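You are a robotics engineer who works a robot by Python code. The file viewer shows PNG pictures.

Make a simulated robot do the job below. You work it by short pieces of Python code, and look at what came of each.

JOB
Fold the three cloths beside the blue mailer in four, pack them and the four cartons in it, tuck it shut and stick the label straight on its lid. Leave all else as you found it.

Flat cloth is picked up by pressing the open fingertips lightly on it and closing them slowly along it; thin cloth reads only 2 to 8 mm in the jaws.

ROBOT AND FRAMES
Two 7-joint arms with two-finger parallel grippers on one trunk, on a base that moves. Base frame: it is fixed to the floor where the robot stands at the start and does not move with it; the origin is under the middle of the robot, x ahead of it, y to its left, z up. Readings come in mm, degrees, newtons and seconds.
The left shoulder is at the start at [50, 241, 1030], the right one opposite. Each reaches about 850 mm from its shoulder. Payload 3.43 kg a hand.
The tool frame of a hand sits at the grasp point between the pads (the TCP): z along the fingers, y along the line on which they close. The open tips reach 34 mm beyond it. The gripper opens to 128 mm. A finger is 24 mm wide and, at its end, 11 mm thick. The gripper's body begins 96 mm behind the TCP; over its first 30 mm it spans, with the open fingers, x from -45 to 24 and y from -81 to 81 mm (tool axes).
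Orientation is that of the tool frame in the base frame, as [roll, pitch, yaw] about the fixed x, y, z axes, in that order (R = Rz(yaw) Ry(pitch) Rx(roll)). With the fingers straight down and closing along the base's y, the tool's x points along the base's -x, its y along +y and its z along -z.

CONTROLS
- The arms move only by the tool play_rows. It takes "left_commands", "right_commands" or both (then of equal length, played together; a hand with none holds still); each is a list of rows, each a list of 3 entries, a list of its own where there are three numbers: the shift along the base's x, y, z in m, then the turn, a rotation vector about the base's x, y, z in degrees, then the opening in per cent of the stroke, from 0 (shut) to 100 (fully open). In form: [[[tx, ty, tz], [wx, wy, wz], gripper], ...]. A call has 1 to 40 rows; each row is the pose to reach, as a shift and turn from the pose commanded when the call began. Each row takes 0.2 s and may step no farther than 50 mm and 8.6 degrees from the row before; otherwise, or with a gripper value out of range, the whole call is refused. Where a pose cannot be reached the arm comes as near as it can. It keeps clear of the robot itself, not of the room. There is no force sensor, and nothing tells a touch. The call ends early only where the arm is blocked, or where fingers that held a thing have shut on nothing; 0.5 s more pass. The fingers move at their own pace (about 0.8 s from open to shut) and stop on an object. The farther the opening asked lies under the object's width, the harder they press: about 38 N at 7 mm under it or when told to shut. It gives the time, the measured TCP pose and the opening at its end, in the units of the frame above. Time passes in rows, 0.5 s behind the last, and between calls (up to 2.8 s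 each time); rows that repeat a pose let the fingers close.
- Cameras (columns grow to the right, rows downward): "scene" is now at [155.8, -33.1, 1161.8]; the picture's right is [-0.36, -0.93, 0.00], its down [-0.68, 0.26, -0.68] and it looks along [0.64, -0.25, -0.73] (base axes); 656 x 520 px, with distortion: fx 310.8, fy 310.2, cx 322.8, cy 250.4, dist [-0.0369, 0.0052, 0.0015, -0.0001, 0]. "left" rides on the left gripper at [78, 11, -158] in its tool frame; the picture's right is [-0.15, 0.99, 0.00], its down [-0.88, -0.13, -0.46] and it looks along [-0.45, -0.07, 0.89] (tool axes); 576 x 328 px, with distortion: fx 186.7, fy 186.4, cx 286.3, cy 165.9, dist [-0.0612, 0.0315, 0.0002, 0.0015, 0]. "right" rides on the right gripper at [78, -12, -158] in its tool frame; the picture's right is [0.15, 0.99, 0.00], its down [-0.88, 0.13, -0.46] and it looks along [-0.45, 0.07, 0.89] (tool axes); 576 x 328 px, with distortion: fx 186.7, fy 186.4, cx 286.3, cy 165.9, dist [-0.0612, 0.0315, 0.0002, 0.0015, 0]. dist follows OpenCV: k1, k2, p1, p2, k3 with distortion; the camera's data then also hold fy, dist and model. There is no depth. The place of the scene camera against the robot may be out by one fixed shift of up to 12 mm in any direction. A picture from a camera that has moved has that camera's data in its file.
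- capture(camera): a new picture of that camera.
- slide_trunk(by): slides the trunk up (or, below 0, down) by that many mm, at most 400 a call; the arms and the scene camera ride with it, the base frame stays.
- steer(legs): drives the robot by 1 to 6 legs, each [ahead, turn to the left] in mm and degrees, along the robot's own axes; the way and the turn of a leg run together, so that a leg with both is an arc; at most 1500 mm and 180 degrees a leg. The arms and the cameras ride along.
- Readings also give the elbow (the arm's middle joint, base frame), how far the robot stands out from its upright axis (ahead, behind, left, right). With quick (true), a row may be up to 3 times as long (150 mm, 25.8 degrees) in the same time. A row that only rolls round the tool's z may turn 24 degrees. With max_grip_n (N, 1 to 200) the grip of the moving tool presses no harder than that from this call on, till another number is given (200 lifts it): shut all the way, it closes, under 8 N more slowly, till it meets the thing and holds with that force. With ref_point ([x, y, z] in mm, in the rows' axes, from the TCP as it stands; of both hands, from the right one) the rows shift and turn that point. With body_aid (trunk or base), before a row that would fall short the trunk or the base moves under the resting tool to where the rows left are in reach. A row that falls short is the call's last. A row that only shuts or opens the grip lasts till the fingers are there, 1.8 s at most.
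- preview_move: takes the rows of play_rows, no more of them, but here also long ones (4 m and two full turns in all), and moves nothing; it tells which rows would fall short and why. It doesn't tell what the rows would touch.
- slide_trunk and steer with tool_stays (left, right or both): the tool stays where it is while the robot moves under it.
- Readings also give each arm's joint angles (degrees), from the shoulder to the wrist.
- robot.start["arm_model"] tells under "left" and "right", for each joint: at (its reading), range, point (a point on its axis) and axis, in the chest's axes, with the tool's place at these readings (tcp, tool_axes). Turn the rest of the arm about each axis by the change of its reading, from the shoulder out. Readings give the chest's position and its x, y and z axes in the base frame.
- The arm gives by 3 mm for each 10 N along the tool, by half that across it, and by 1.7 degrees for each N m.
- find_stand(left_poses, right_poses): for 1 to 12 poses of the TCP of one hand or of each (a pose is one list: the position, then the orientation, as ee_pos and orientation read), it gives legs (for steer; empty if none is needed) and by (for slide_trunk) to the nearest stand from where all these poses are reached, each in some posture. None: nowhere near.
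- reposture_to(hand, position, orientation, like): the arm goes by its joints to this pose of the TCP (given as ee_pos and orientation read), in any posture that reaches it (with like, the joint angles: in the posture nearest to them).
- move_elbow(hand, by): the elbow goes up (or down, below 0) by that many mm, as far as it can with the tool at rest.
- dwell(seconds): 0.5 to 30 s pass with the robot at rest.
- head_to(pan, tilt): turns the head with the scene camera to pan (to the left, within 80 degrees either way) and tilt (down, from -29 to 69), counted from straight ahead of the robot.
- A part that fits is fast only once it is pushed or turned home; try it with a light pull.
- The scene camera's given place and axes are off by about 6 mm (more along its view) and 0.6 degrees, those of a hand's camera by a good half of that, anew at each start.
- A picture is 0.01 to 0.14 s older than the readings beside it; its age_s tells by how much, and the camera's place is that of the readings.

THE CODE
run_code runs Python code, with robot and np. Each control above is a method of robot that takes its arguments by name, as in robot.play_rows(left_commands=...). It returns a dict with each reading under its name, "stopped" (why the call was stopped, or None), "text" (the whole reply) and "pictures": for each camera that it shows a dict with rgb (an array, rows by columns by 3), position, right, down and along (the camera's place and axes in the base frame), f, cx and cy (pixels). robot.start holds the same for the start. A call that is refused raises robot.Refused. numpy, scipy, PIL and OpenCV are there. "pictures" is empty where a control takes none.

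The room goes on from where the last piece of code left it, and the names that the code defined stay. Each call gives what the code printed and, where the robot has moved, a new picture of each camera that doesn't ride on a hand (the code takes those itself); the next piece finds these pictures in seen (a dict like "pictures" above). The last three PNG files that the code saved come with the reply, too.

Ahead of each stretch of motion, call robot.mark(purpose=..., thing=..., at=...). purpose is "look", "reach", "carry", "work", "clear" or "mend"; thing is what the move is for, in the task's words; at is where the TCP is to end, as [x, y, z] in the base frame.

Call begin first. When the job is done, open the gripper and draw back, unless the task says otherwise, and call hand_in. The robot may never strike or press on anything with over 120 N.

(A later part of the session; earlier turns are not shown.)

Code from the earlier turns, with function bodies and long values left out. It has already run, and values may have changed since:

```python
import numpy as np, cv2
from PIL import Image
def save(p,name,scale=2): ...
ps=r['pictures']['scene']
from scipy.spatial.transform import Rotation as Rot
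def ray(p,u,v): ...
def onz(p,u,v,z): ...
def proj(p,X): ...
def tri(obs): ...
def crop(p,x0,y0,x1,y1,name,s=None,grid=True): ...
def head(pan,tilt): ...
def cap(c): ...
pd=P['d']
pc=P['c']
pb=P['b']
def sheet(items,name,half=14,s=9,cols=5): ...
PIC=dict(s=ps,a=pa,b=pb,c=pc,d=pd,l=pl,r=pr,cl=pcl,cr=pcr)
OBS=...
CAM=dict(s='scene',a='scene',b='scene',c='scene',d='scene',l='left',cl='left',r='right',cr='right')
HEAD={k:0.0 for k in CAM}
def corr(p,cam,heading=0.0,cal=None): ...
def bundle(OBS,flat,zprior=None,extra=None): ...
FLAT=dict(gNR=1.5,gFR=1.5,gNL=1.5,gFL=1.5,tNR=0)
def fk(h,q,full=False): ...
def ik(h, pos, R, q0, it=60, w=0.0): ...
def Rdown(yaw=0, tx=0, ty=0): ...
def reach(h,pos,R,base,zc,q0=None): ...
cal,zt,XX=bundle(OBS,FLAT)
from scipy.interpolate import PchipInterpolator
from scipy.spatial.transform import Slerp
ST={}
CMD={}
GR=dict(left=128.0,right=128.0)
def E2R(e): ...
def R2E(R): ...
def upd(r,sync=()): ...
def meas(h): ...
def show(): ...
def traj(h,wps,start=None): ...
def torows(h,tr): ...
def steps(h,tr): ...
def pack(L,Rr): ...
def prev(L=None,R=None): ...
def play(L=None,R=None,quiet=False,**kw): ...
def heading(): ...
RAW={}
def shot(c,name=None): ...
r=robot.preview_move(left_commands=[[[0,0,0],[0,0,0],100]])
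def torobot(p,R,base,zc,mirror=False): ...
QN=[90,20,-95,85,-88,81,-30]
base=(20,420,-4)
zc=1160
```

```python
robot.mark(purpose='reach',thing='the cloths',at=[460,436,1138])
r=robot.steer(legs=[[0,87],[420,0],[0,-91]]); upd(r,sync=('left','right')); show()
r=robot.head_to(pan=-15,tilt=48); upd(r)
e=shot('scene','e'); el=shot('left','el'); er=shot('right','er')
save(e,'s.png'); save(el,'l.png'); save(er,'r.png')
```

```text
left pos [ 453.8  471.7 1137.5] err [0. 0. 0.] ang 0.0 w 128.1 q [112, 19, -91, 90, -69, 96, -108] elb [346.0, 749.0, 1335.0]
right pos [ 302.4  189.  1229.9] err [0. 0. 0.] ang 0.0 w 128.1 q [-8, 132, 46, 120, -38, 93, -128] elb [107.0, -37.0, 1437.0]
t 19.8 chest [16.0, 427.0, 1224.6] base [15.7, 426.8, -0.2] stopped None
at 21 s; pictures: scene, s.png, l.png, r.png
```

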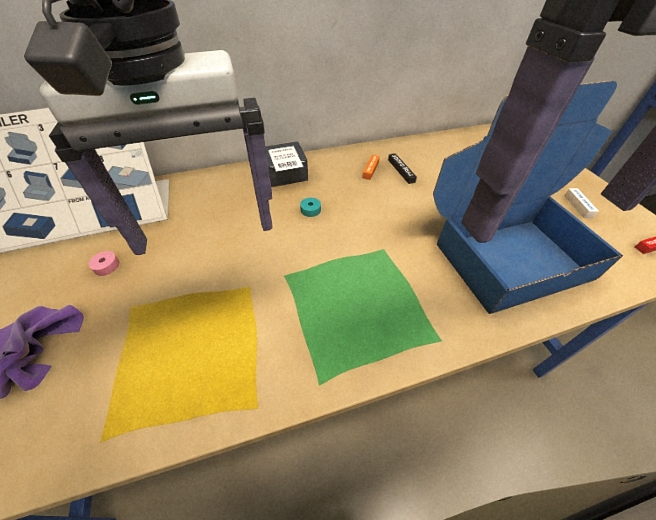

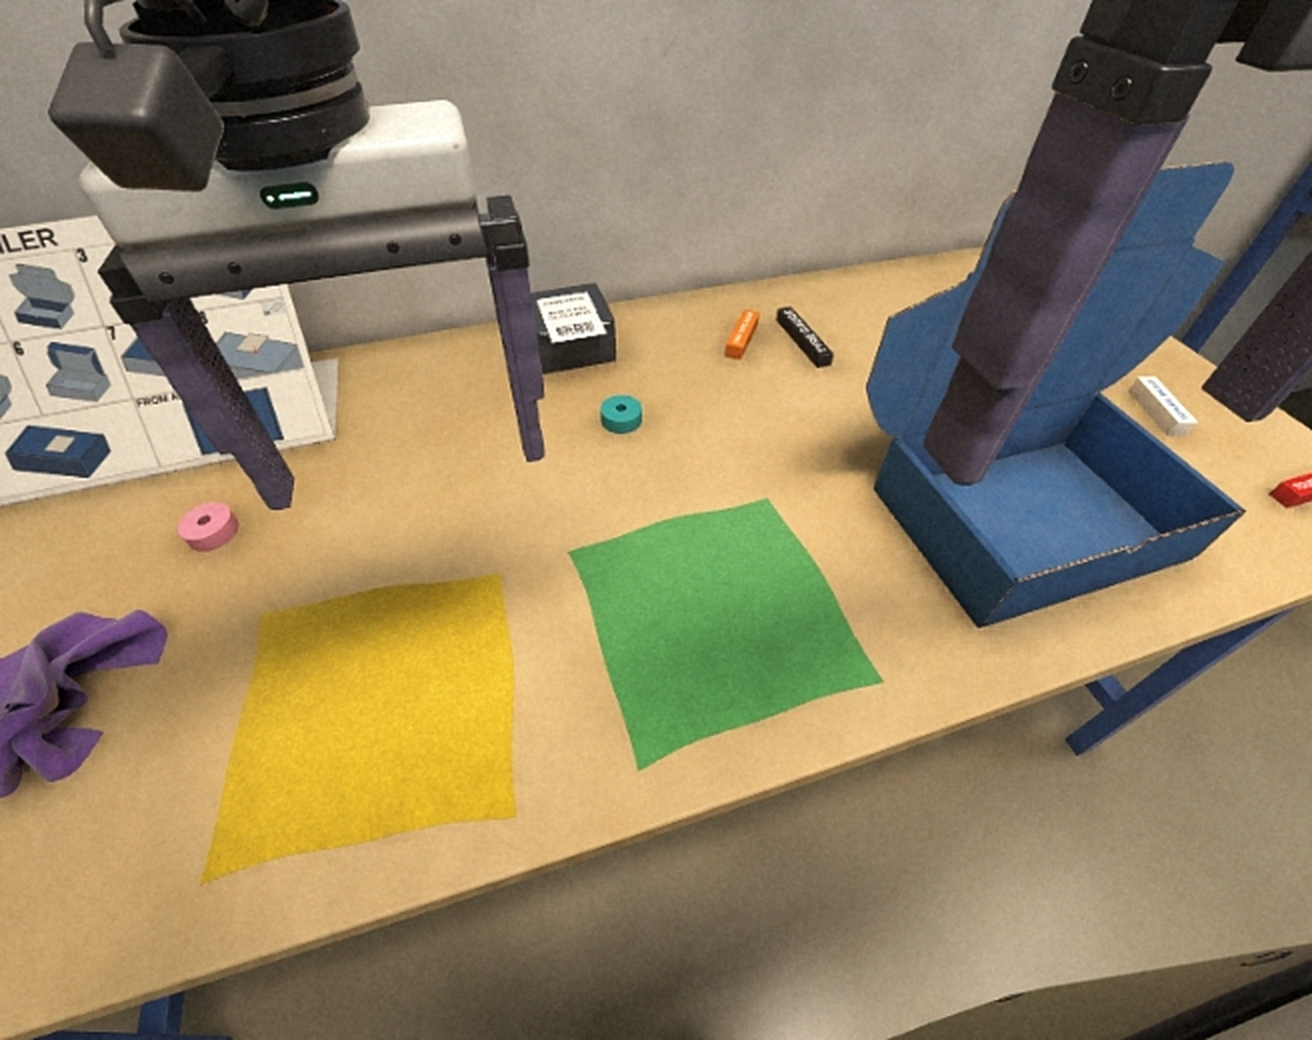

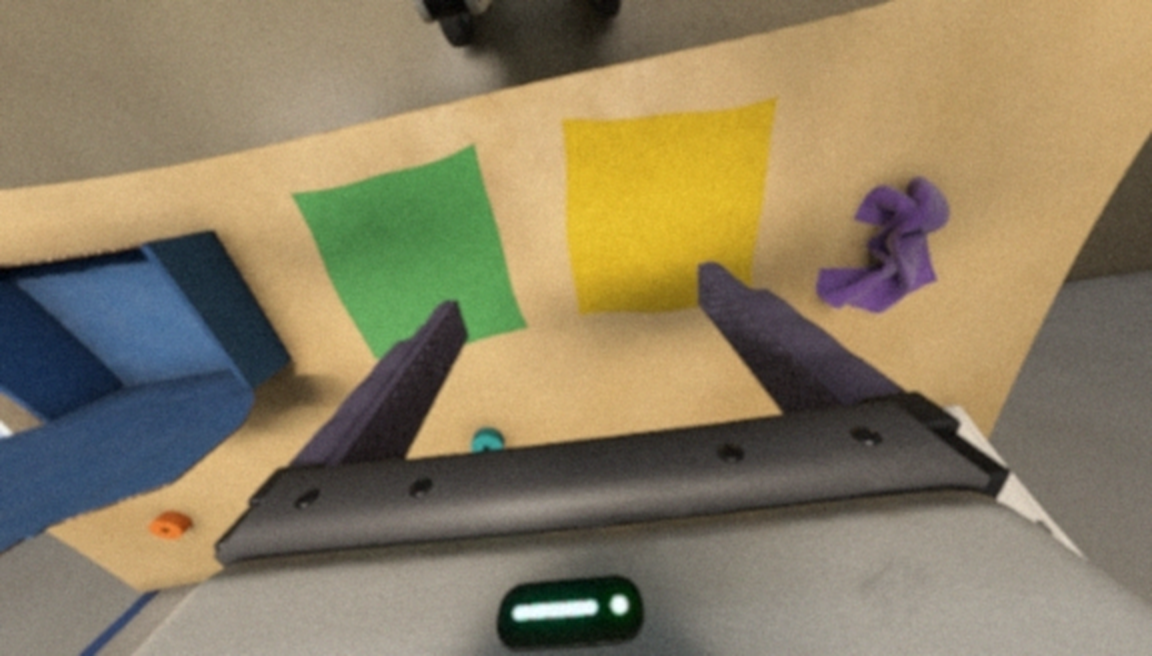

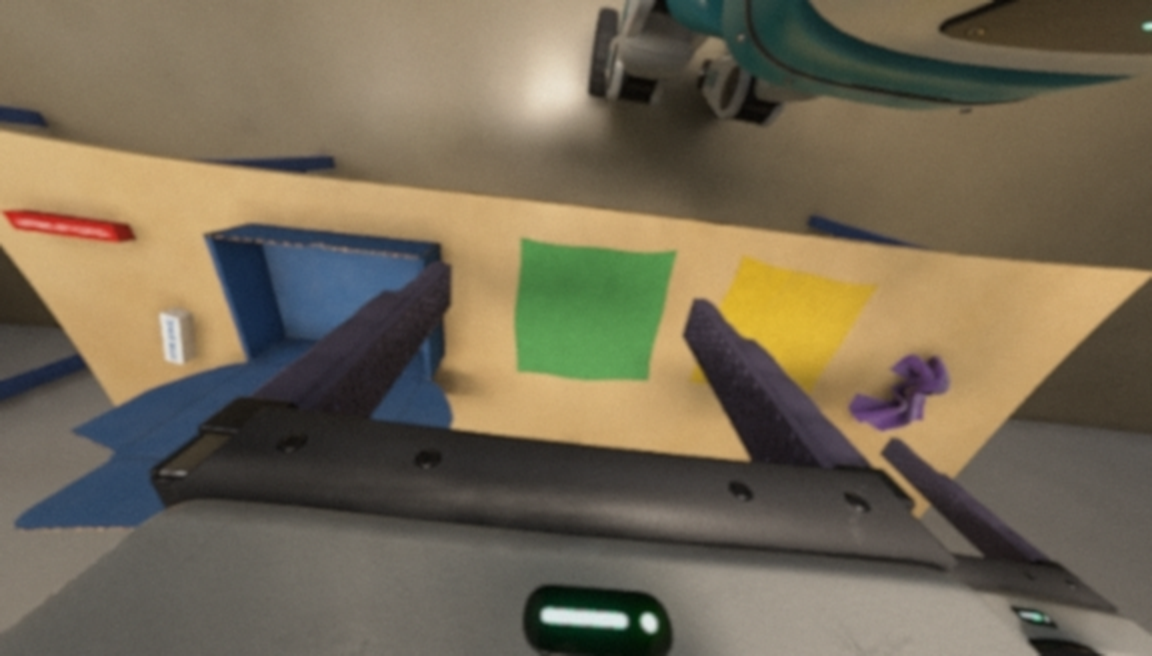

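```python
print(heading(),ST['chest axes'])
def addpic(k,q): PIC[k]=q['raw'];CAM[k]=q['cam'];HEAD[k]=q['hd']
for k in('e','el','er'): addpic(k,RAW[k])
def mask(p,col):
    hsv=cv2.cvtColor(cv2.GaussianBlur(p['rgb'],(0,0),0.7),cv2.COLOR_RGB2HSV).astype(int)
    H,S,V=hsv[...,0],hsv[...,1],hsv[...,2]
    if col=='g': return (H>35)&(H<85)&(S>60)
    if col=='y': return (H>18)&(H<32)&(S>185)
    if col=='p': return (H>120)&(H<160)&(S>90)&(V>50)
def ortho(p,x0,x1,y0,y1,z,name=None,s=3,marks=()):
    """top view: far is up, left is left"""
    xs=x1-(np.arange(int((x1-x0)*s))+.5)/s; ys=y1-(np.arange(int((y1-y0)*s))+.5)/s
    X,Y=np.meshgrid(xs,ys,indexing='ij');W=np.stack([X,Y,np.full_like(X,z)],-1).reshape(-1,3)
    c=(W-p['position'])@np.array([p['right'],p['down'],p['along']]).T
    a,b=c[:,0]/c[:,2],c[:,1]/c[:,2];r2=a*a+b*b;k1,k2,p1,p2,k3=p['dist'];k=1+k1*r2+k2*r2*r2
    u=p['f']*(a*k+2*p1*a*b+p2*(r2+2*a*a))+p['cx'];v=p['fy']*(b*k+p1*(r2+2*b*b)+2*p2*a*b)+p['cy']
    u[c[:,2]<=1]=-99
    im=cv2.remap(p['rgb'],u.reshape(X.shape).astype(np.float32),v.reshape(X.shape).astype(np.float32),cv2.INTER_CUBIC)
    ov=im.copy()
    for x in range(int(np.ceil(x0/50))*50,int(x1),50):
        r_=int((x1-x)*s);cv2.line(ov,(0,r_),(im.shape[1],r_),(255,255,255),1)
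    for y in range(int(np.ceil(y0/50))*50,int(y1),50):
        c_=int((y1-y)*s);cv2.line(ov,(c_,0),(c_,im.shape[0]),(255,255,255),1)
    im=cv2.addWeighted(im,0.75,ov,0.25,0)
    for x in range(int(np.ceil(x0/50))*50,int(x1),50): cv2.putText(im,str(x),(2,int((x1-x)*s)-2),0,0.45,(255,255,255),1)
    for y in range(int(np.ceil(y0/50))*50,int(y1),50): cv2.putText(im,str(y),(int((y1-y)*s)+2,12),0,0.45,(255,255,255),1)
    for m in marks: cv2.circle(im,(int((y1-m[1])*s),int((x1-m[0])*s)),3,(255,0,0),-1)
    if name: Image.fromarray(im).save(name)
    return im
XX.update(yNR=np.array([348,474,805]),yFR=np.array([592,457,805]),yFL=np.array([603,702,805]),yNL=np.array([360,720,805]))
it=[]
for n in('gNR','gFR','gNL','gFL','yNR','yFR','yFL','yNL'):
    for k in('e','el','er'): it.append((n+' '+k,RAW[k],*proj(RAW[k],XX[n])[0]))
print([(i[0],round(i[2],1),round(i[3],1)) for i in it])
sheet(it[:12],'k1.png',cols=3,half=12,s=11); sheet(it[12:],'k2.png',cols=3,half=12,s=11)
ortho(e,280,1120,-100,1000,805,'k3.png',s=1.2)
```

```text
-0.2864765102770745 [[1.0, -0.005, 0.0], [0.005, 1.0, 0.0], [0.0, 0.0, 1.0]]
[('gNR e', np.float64(442.4), np.float64(341.0)), ('gNR el', np.float64(144.4), np.float64(95.8)), ('gNR er', np.float64(259.8), np.float64(117.8)), ('gFR e', np.float64(384.1), np.float64(248.6)), ('gFR el', np.float64(187.1), np.float64(178.8)), ('gFR er', np.float64(257.9), np.float64(185.3)), ('gNL e', np.float64(319.7), np.float64(385.4)), ('gNL el', np.float64(236.3), np.float64(70.8)), ('gNL er', np.float64(338.2), np.float64(124.3)), ('gFL e', np.float64(284.2), np.float64(275.6)), ('gFL el', np.float64(263.3), np.float64(163.2)), ('gFL er', np.float64(323.8), np.float64(189.7)), ('yNR e', np.float64(257.1), np.float64(406.3)), ('yNR el', np.float64(281.2), np.float64(60.1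)), ('yNR er', np.float64(371.2), np.float64(127.9)), ('yFR e', np.float64(249.1), np.float64(287.6)), ('yFR el', np.float64(289.5), np.float64(155.8)), ('yFR er', np.float64(344.8), np.float64(189.6)), ('yFL e', np.float64(130.0), np.float64(309.4)), ('yFL el', np.float64(375.4), np.float64(147.0)), ('yFL er', np.float64(403.3), np.float64(198.9)), ('yNL e', np.float64(100.2), np.float64(441.6)), ('yNL el', np.float64(388.5), np.float64(47.7)), ('yNL er', np.float64(438.7), np.float64(142.0))]
at 21 s; pictures: k1.png, k2.png, k3.png
```

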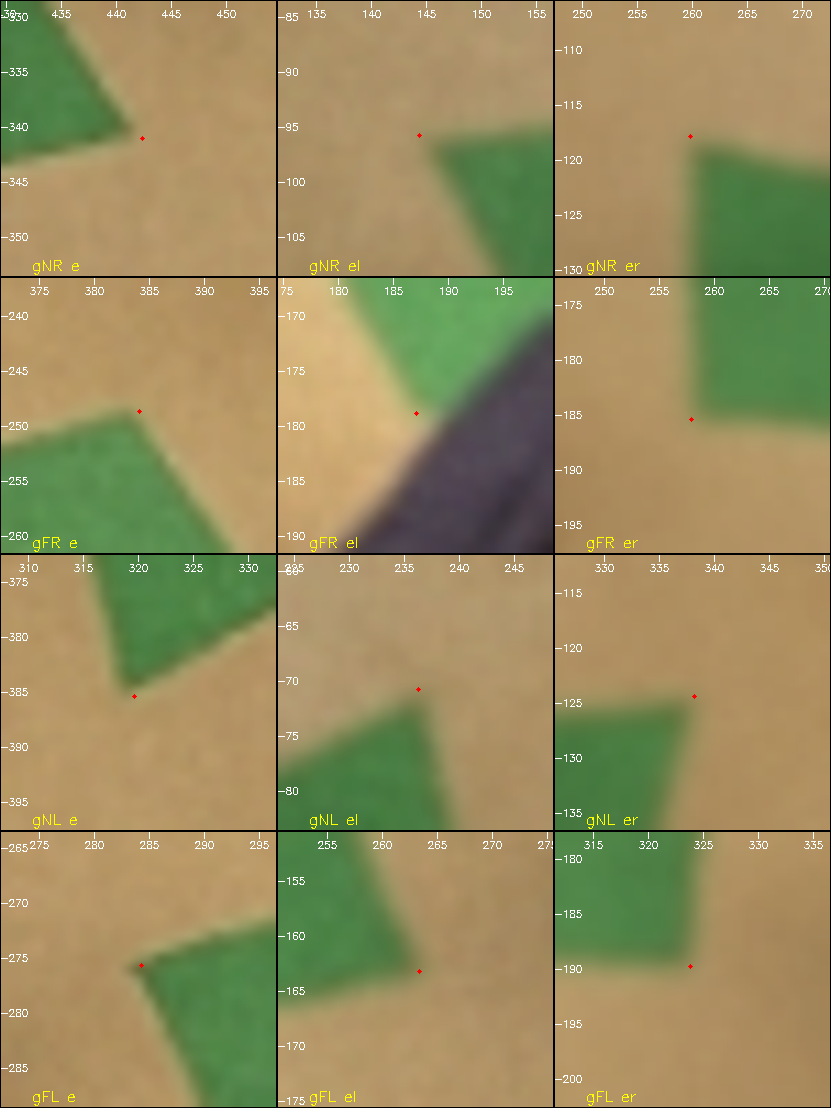

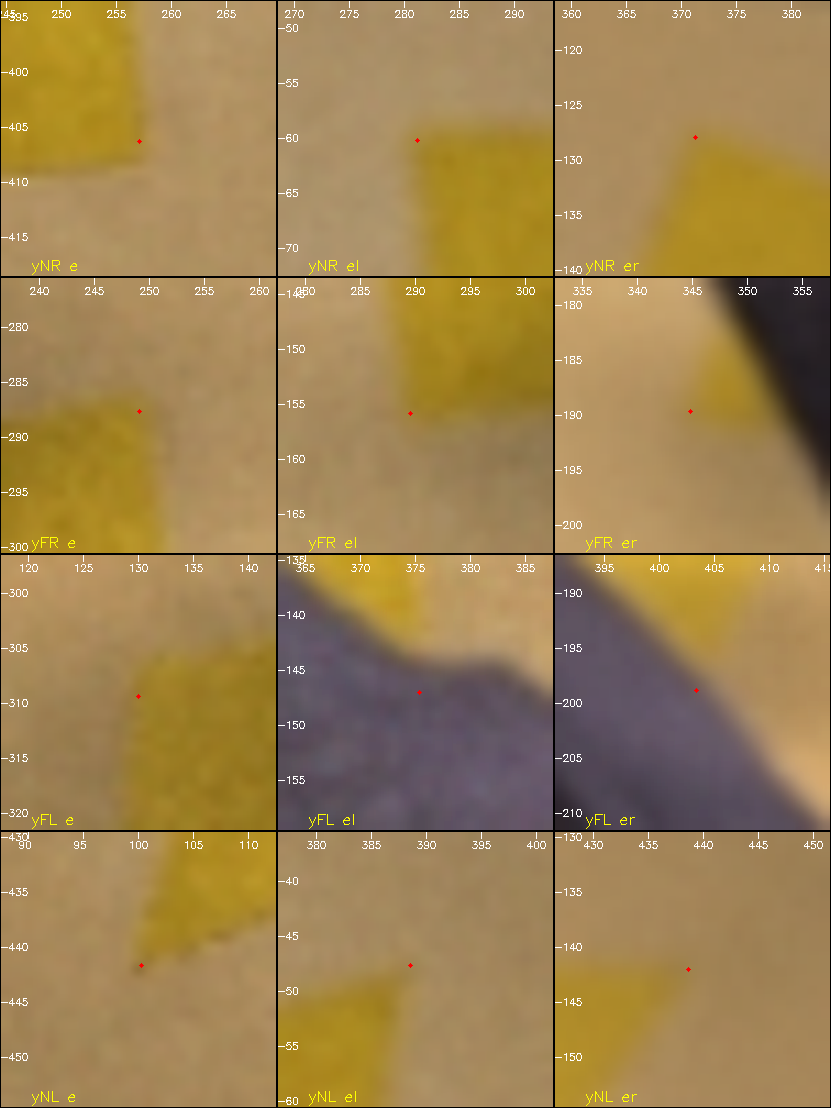

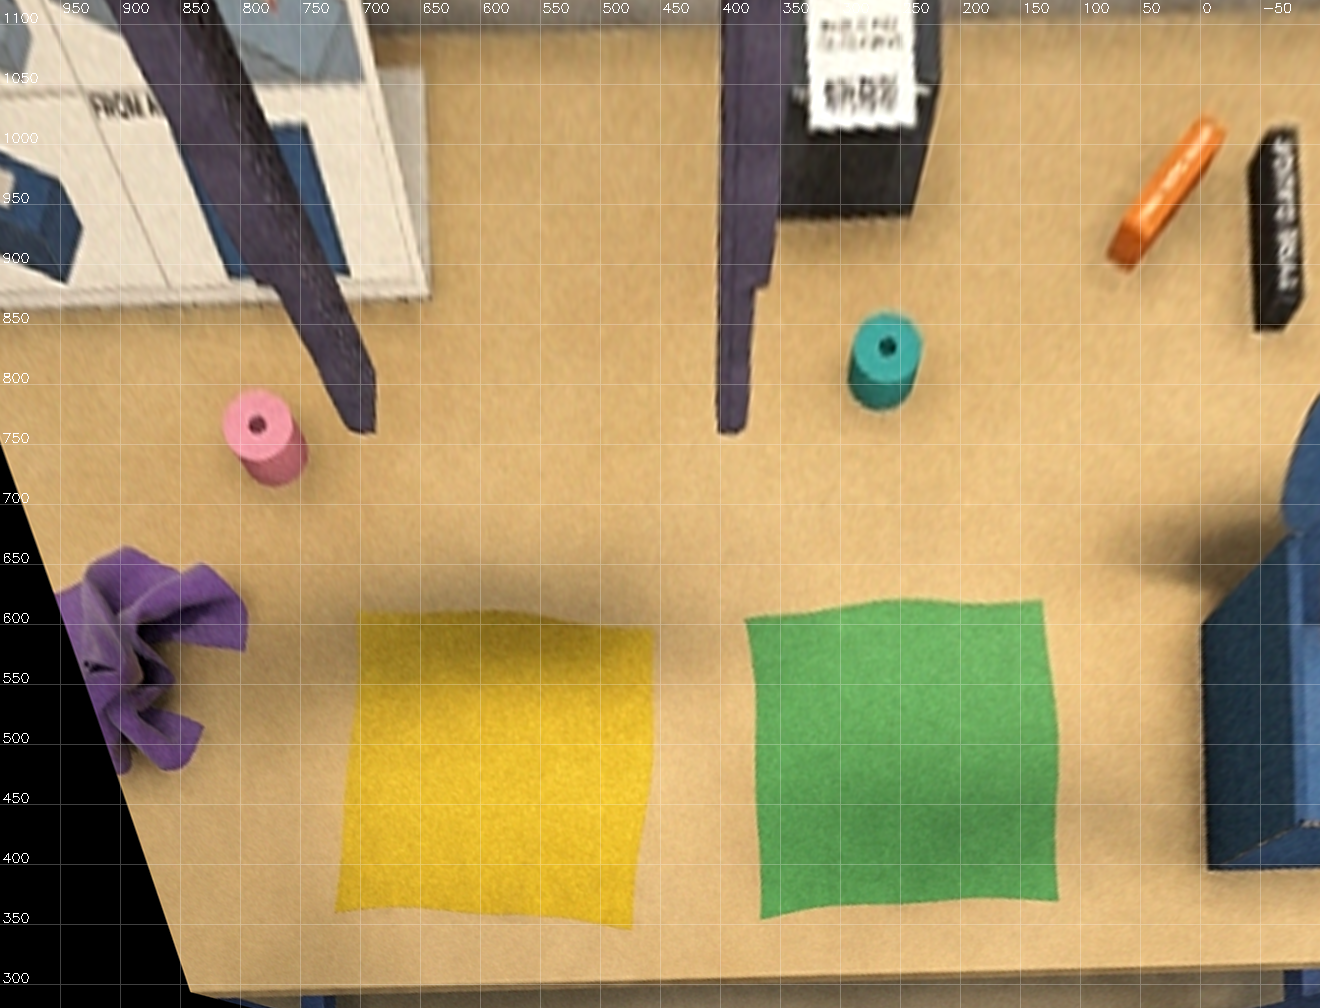

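```python
OBS['gNR'].update(e=(441.6,340.8),el=(145.3,96.5),er=(260,118.2)); OBS['gFR'].update(e=(383.5,248.3),er=(258.3,184.9))
OBS['gNL'].update(e=(319,385.2),el=(236.6,71),er=(338,124.7)); OBS['gFL'].update(e=(283.2,275.6),el=(263.2,163.2),er=(323.7,189.7))
OBS['yNR']=dict(e=(257.5,408.3),el=(280.7,59.3),er=(371,127.3)); OBS['yFR']=dict(e=(250,286.2),el=(289.3,156.5)); OBS['yNL']=dict(e=(99.6,442.3),el=(388.4,47.7),er=(438.7,142))
FLAT.update(yNR=1.5,yFR=1.5,yNL=1.5)
cal,zt,XX=bundle(OBS,FLAT); CAL=cal
def cur(): 
    c=ST['chest position']; return (c[0],c[1],heading()),c[2]
def reachn(h,p,R,q0=None): b,zc=cur(); return reach(h,p,R,b,zc,ST[h+'_joint angles'] if q0 is None else q0)
def toW(p): b,zc=cur(); return Rot.from_euler('z',b[2],degrees=True).apply(p)+[b[0],b[1],zc]
q1,e_,a_=reachn('right',(440,170,1130),Rdown(-87),QN);print(q1,e_)
q0=np.array(ST['right_joint angles'])
for s in np.linspace(0,1,9):
    p,R,pts,_=fk('right',q0+(q1-q0)*s,True);print(toW(p).round(0),R[:,2].round(2),'elbow',toW(pts[3]).round(0),'wrist',toW(pts[5]).round(0))
```

```text
rms 0.54 zt 802.8 +- 2.0
scene [-4.79 -3.15 -4.08 -0.27  0.65  0.23  2.76  4.7  -0.2 ]
left [-1.25 -0.87 -0.6   0.12 -0.02  0.38]
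right [ 0.43  0.84  0.51 -0.26  0.28  0.03]
gNR [368.3 116.8 804.3]
gFR [619.6 129.4 804.3]
gNL [353.4 365.  804.4]
gFL [604.3 377.2 804.4]
tNR [ 332.7 -676.3  802.8]
bFLbot [396.1  -8.2 802.8]
bFRbot [ 403.1 -306.3  802.9]
bFLtop [397.6 -10.6 884.7]
bFRtop [ 403.1 -302.3  885.9]
inBR [ 601.9 -290.1  805.9]
bBLtop [597.3  -2.4 888.6]
bBRtop [ 606.9 -300.9  886.1]
lidTL [ 601.6  -13.3 1087.1]
lidTR [ 607.2 -288.6 1086.7]
wingRtop [ 606.6 -361.  1054.5]
wingRlow [ 604.  -360.2  975.5]
wingLtop [ 597.1   59.9 1053.9]
wingLlow [592.5  60.5 978.3]
flapTR [ 603.3 -268.6 1163. ]
yNR [345.5 473.  804.3]
yFR [595.1 454.2 804.3]
yNL [360.1 720.1 804.3]
[ 118.   53. -100.  105.  -70.   98.  -41.] 0.0
[ 302.  189. 1230.] [-0. -0. -1.] elbow [ 107.  -37. 1437.] wrist [ 303.  189. 1466.]
[ 314.  126. 1237.] [ 0.09  0.12 -0.99] elbow [  58.  -73. 1396.] wrist [ 294.   97. 1471.]
[ 321.   83. 1224.] [ 0.14  0.26 -0.95] elbow [  34. -101. 1341.] wrist [ 286.   21. 1449.]
[ 333.   67. 1196.] [ 0.16  0.39 -0.91] elbow [  39. -118. 1285.] wrist [ 296.  -25. 1410.]
[ 355.   79. 1167.] [ 0.12  0.48 -0.87] elbow [  71. -125. 1241.] wrist [ 326.  -34. 1372.]
[ 379.  111. 1144.] [ 0.05  0.5  -0.86] elbow [ 120. -120. 1220.] wrist [ 368.   -8. 1348.]
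[ 401.  147. 1129.] [-0.03  0.43 -0.9 ] elbow [ 173. -106. 1227.] wrist [ 407.   45. 1342.]
[ 420.  171. 1123.] [-0.05  0.26 -0.96] elbow [ 218.  -82. 1261.] wrist [ 432.  110. 1350.]
[ 440.  170. 1128.] [-0.01  0.   -1.  ] elbow [ 244.  -51. 1317.] wrist [ 443.  169. 1364.]
at 21 s; pictures: none, as the robot has not moved
```

```python
ZT=802.5
robot.mark(purpose='reach',thing='the green cloth',at=[590,145,880])
r=robot.slide_trunk(by=-90); upd(r,sync=('left','right'))
tgt=np.array([530,165,980.]);Rr=Rdown(-87)
q1,e_,a_=reachn('right',tgt,Rr,QN);print(q1,e_)
r=robot.reposture_to(hand='right',position=tgt.tolist(),orientation=R2E(Rr).tolist(),like=q1.tolist()); upd(r,sync=('left','right')); show()
```

```text
[ 107.   44. -100.   86.  -78.   92.  -52.] 0.0
left pos [ 453.7  471.2 1047.7] err [0. 0. 0.] ang 0.0 w 128.1 q [112, 19, -91, 90, -70, 96, -108] elb [346.0, 749.0, 1244.0]
right pos [530.  165.2 980. ] err [0. 0. 0.] ang 0.0 w 128.1 q [105, 44, -98, 86, -79, 94, -52] elb [293.0, -17.0, 1194.0]
t 27.6 chest [15.9, 426.9, 1135.0] base [15.6, 426.8, -0.2] stopped None
at 28 s; pictures: scene
```

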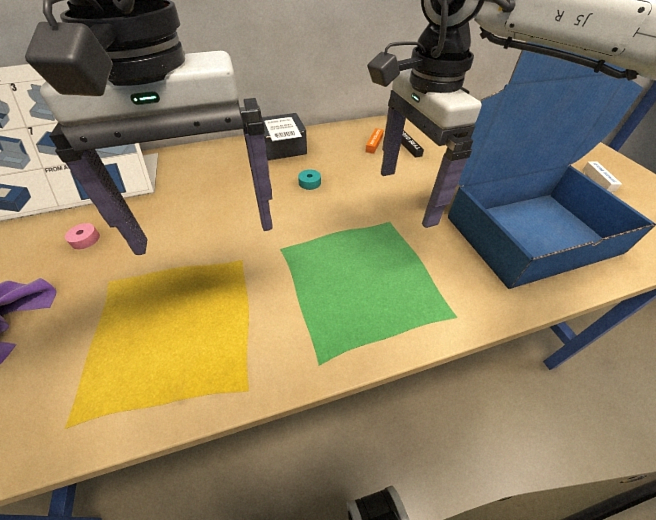

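```python
def unit(v): v=np.array(v,float); return v/np.linalg.norm(v)
def tipTCP(tip,R,d=34): return np.array(tip,float)-d*R[:,2]
RL=Rdown(93,-10); RR=Rdown(-87,2)
OP=32
# fingertip centres on the cloth
tipL=np.array([606-8-OP/2,377.2-16,ZT]); tipR=np.array([619.5-8-OP/2,129.4+15,ZT])
pL=tipTCP(tipL,RL); pR=tipTCP(tipR,RR); print(pL,pR)
L=traj('left',[((520,425,985),Rdown(55,-6),70,7),(pL+[0,0,22],RL,OP,7)])
R=traj('right',[((562,156,945),Rdown(-87,1),70,7),(pR+[0,0,22],RR,OP,7)])
prev(L,R)
```

```text
[582.         367.10403804 835.9834636 ] [595.5        143.21341711 836.47928812]
rows 14 {'left': (np.float64(25.5), np.float64(8.0)), 'right': (np.float64(16.6), np.float64(0.2))}
every row is in reach
at 28 s; pictures: scene
```

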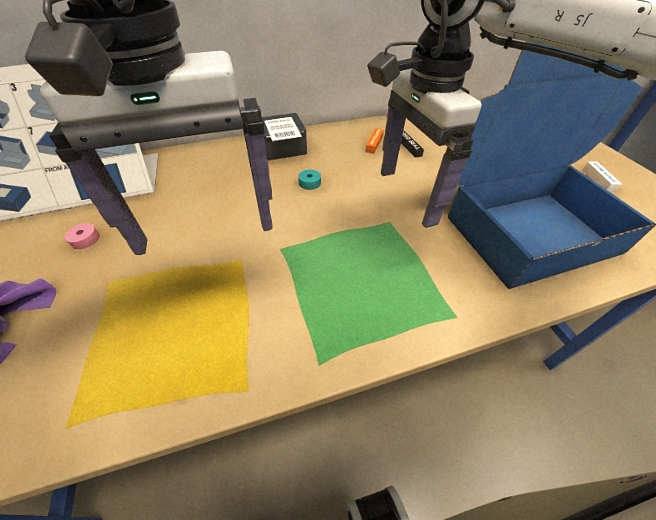

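```python
play(L,R)
f=shot('scene','f'); fl=shot('left','fl'); fr=shot('right','fr')
save(f,'s.png'); save(fl,'l.png'); save(fr,'r.png')
```

```text
left pos [581.6 366.9 857.8] err [-0.4 -0.2 -0.2] ang 0.4 w 32.3 q [91, -5, -104, 45, -73, 73, -39] elb [374.0, 620.0, 1134.0]
right pos [595.4 143.2 858.6] err [-0.1 -0.   0.1] ang 0.4 w 31.5 q [91, 37, -100, 65, -84, 81, -65] elb [324.0, 14.0, 1135.0]
t 30.9 chest [15.9, 426.9, 1135.3] base [15.7, 426.8, -0.2] stopped None
at 31 s; pictures: scene, s.png, l.png, r.png
```

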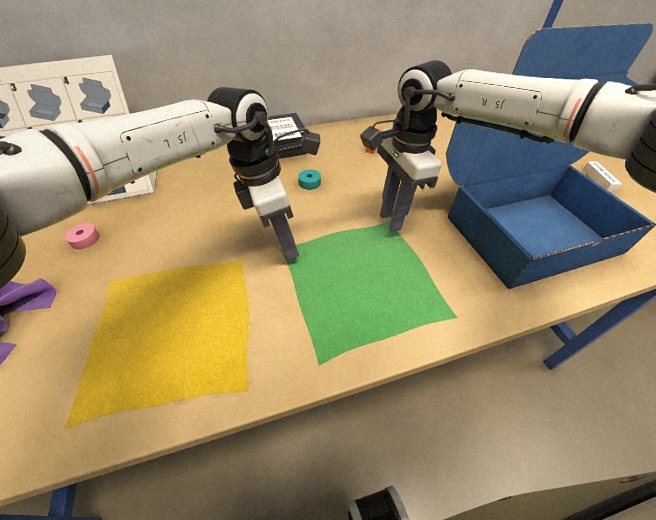

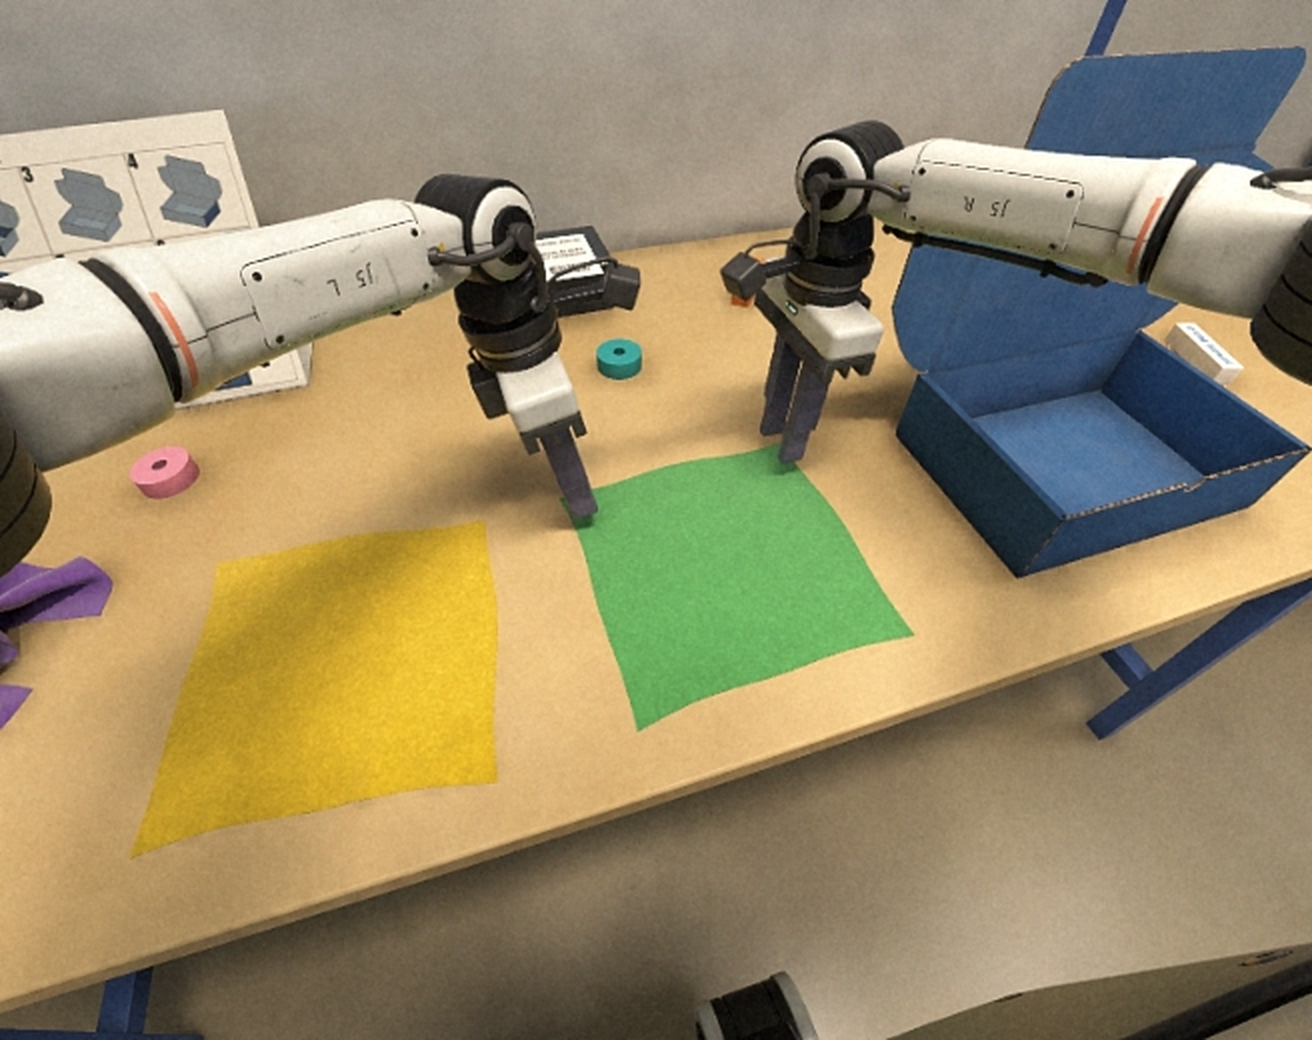

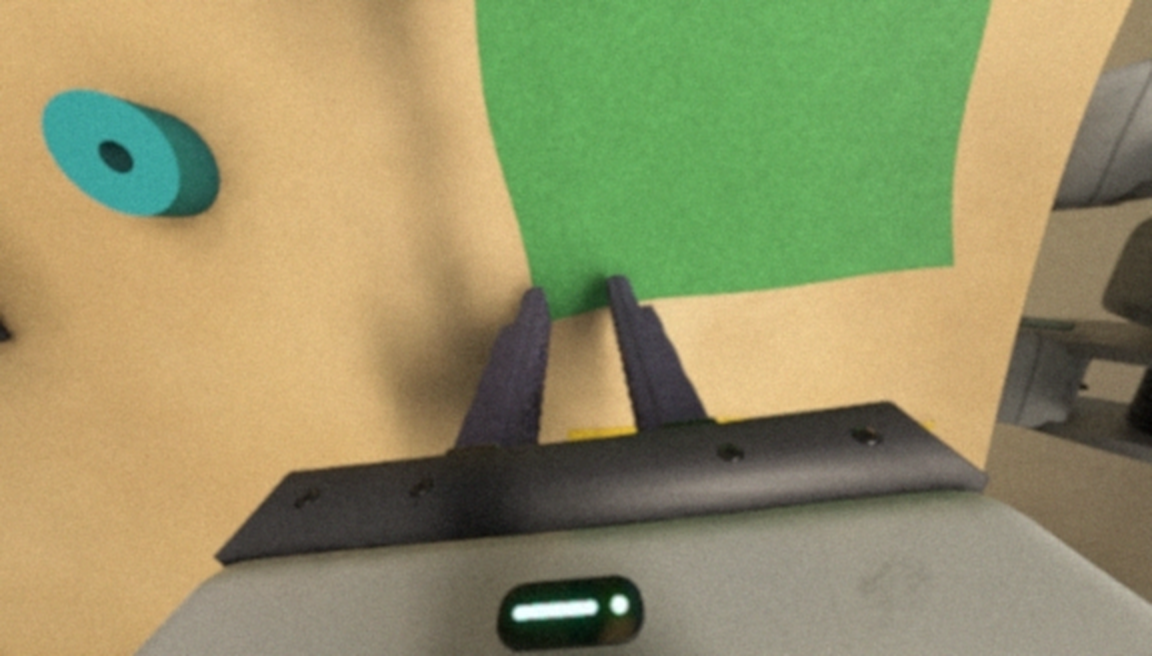

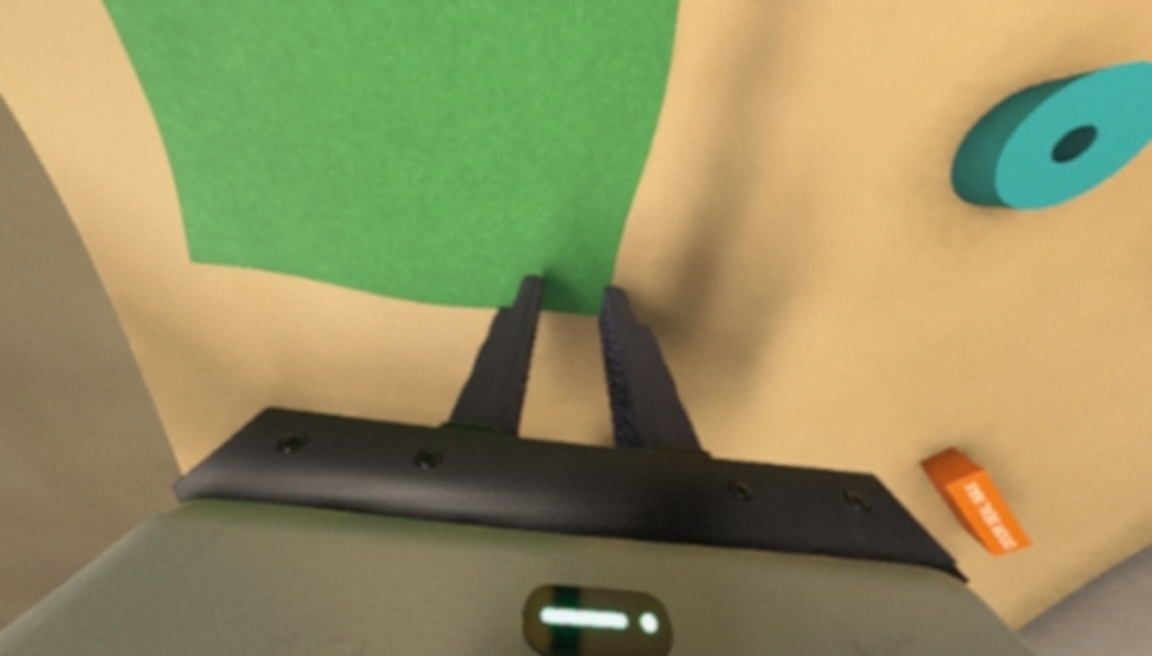

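```python
def fingers(h,st=None):
    st=st or ST; p=np.array(st[h+'_ee_pos']);R=E2R(st[h+'_orientation']);w=st[h+'_width']/2
    return np.array([p+R@[x,s*y,34] for s in(-1,1) for x,y in((12,w),(12,w+11),(-12,w+11),(-12,w))])
def over(p,pts,x0,y0,x1,y1,name,lines=()):
    s=max(1,int(1100/max(x1-x0,y1-y0)))
    crop(p,x0,y0,x1,y1,name,s=s); a=np.array(Image.open(name))
    f=lambda uv:(int((uv[0]-x0+.5)*s),int((uv[1]-y0+.5)*s))
    if len(pts):
        for uv in proj(p,pts): cv2.circle(a,f(uv),3,(255,0,0),-1)
    for l in lines:
        l=np.array(l,float); l=np.vstack([np.linspace(l[i],l[i+1],6) for i in range(len(l)-1)])
        cv2.polylines(a,[np.array([f(uv) for uv in proj(p,l)],np.int32)],False,(255,255,0),1)
    Image.fromarray(a).save(name)
over(fl,np.vstack([fingers('left'),XX['gFL']]),240,110,350,190,'k1.png')
over(fr,np.vstack([fingers('right'),XX['gFR']]),230,110,340,190,'k2.png')
sheet([('gNL fl',fl,*proj(fl,XX['gNL'])[0]),('gNR fr',fr,*proj(fr,XX['gNR'])[0]),('teal fl',fl,57.5,78),('teal fr',fr,537,71.5),('teal f',f,309.5,175.5),('teal e',e,310.5,203.7),('teal d',pd,447.7,271.7),('teal c',pc,85.5,292.3)],'k3.png',cols=4)
print(proj(fl,XX['gNL']),proj(fr,XX['gNR']))
```

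```text
[[476.61692301 133.91988527]] [[ 94.68086978 129.69165805]]
at 31 s; pictures: k1.png, k2.png, k3.png
```

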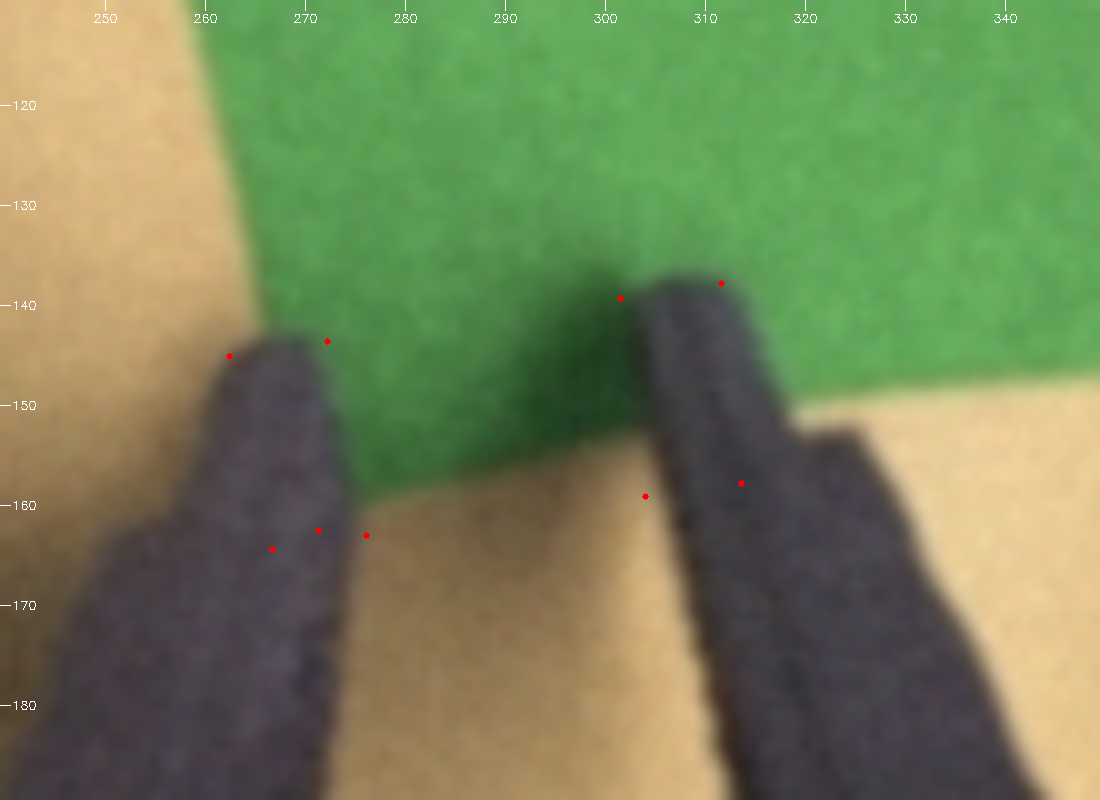

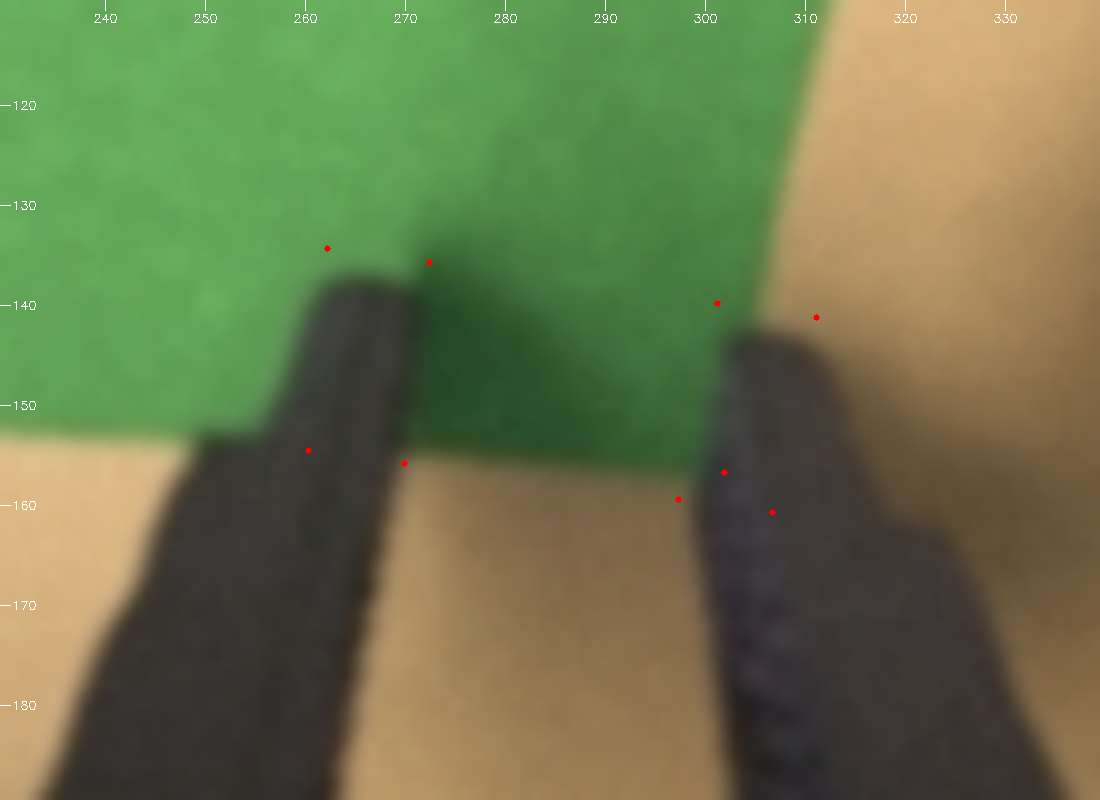

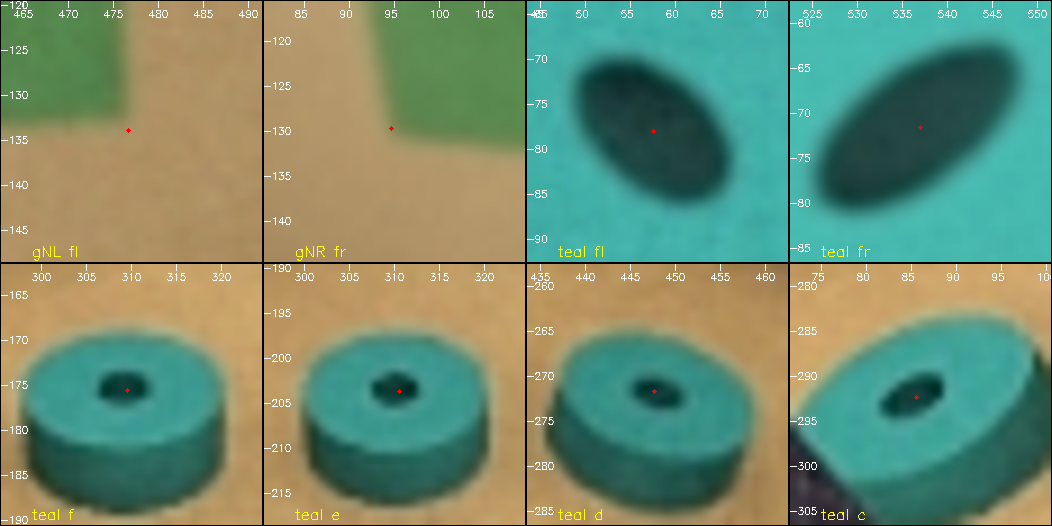

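```python
for k in('f','fl','fr'): addpic(k,RAW[k])
OBS['gNL'].update(fl=(476.3,132.6)); OBS['gNR'].update(fr=(94.7,130.5))
OBS['teal']=dict(fl=(57.7,78.1),fr=(536.6,71.6),f=(309.2,175.3),e=(310.1,203.4),d=(447.9,271.8),c=(85.1,292.2))
def extra(Q):
    res=[]
    for k,h,uvs in(('fl','left',((266.8,143.2),(308.3,137.0))),('fr','right',((265.8,137.0),(307,142.6)))):
        st=RAW[k]['st'];p=np.array(st[h+'_ee_pos']);R=E2R(st[h+'_orientation']);w=st[h+'_width']/2
        for s,uv in zip((-1,1),uvs): res+=list((proj(Q[k],p+R@[11.5,s*(w+6.5),34])[0]-uv)/0.6)
    return res
cal,zt,XX=bundle(OBS,FLAT,extra=extra); CAL=cal
print(np.round(extra({k:corr(PIC[k],CAM[k],HEAD[k]) for k in PIC}),1))
```

```text
rms 0.56 zt 802.3 +- 1.4
scene [-4.53 -3.12 -4.32 -0.25  0.65  0.26  4.08  4.74 -1.09]
left [-1.78  0.86  0.8   0.21  0.04  0.36]
right [ 0.8  -1.48  1.85 -0.54  0.25  0.04]
gNR [369.5 116.6 803.7]
gFR [620.9 129.1 803.7]
gNL [354.7 364.8 803.8]
gFL [605.8 377.  803.8]
tNR [ 333.3 -675.4  802.2]
bFLbot [397.3  -8.4 802.2]
bFRbot [ 404.2 -306.4  802.3]
bFLtop [398.9 -10.8 883.9]
bFRtop [ 404.4 -302.6  885. ]
inBR [ 603.  -290.3  805.3]
bBLtop [598.5  -2.6 888. ]
bBRtop [ 607.9 -301.1  885.6]
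lidTL [ 602.4  -13.6 1086.6]
lidTR [ 608.1 -288.8 1086.1]
wingRtop [ 607.4 -361.2 1053.9]
wingRlow [ 605.  -360.5  974.8]
wingLtop [ 598.    59.5 1053.5]
wingLlow [593.5  60.2 977.9]
flapTR [ 604.2 -268.8 1162.4]
yNR [346.8 472.8 803.7]
yFR [596.4 453.9 803.8]
yNL [361.4 719.9 803.7]
teal [808.4 263.7 824.9]
[-0.2  0.5 -0.4  0.6  0.4 -1.  -0.1 -0.8]
at 31 s; pictures: none, as the robot has not moved
```

```python
ZT=802.3
def lowest(R,w): return min((R@[x,y,34])[2] for x in(-11,11) for y in(-w/2-10,w/2+10))
pL=np.array([583.3,367,ZT-1-lowest(RL,OP)]); pR=np.array([596.9,143,ZT-1-lowest(RR,OP)]); print(pL,pR)
play(traj('left',[(pL+[0,0,6],None,None,2),(pL,None,None,2)]),traj('right',[(pR+[0,0,6],None,None,2),(pR,None,None,2)]))
for h in('left','right'): print(h,'tip z',meas(h)[0][2]+lowest(meas(h)[1],OP))
```

```text
[583.3        367.         836.92726492] [596.9        143.         835.71014543]
left pos [584.  367.5 836.8] err [ 0.7  0.5 -0.1] ang 0.2 w 32.3 q [88, -6, -104, 43, -73, 72, -41] elb [373.0, 616.0, 1122.0]
right pos [597.2 142.7 836.1] err [ 0.3 -0.3  0.4] ang 0.4 w 31.5 q [88, 36, -100, 64, -84, 79, -66] elb [325.0, 16.0, 1124.0]
t 32.1 chest [16.0, 426.9, 1135.2] base [15.7, 426.8, -0.2] stopped None
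left tip z 801.0876364228086
right tip z 801.612311887685
at 32 s; pictures: scene
```

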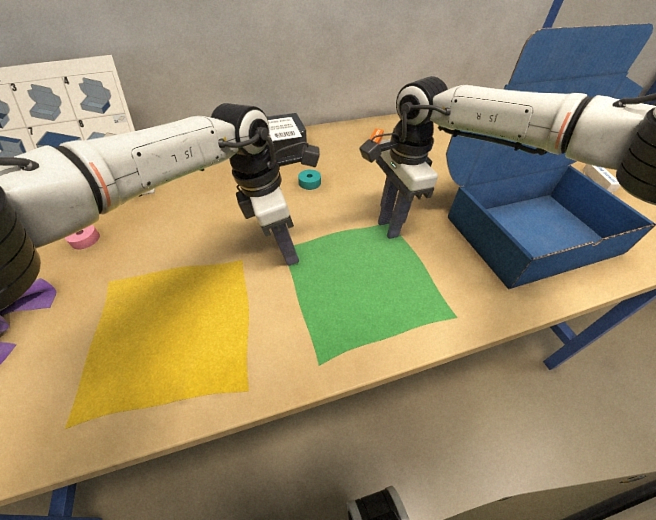

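```python
play(traj('left',[(pL-[0,0,2.5],None,None,2)]),traj('right',[(pR-[0,0,2.5],None,None,2)]))
for h in('left','right'): print(h,'tip z',meas(h)[0][2]+lowest(meas(h)[1],OP))
gl=shot('left','gl'); gr=shot('right','gr')
over(gl,fingers('left'),220,100,370,200,'k1.png');over(gr,fingers('right'),210,100,360,200,'k2.png')
```

```text
left pos [583.9 367.5 836.2] err [0.6 0.5 1.8] ang 0.2 w 32.3 q [88, -6, -104, 43, -74, 72, -41] elb [373.0, 616.0, 1121.0]
right pos [597.1 143.  835.4] err [0.2 0.  2.2] ang 0.5 w 31.5 q [88, 36, -100, 64, -84, 78, -66] elb [325.0, 16.0, 1124.0]
t 32.5 chest [15.6, 426.9, 1135.3] base [15.7, 426.8, -0.2] stopped None
left tip z 800.5232885815933
right tip z 800.8503811478273
at 33 s; pictures: scene, k1.png, k2.png
```

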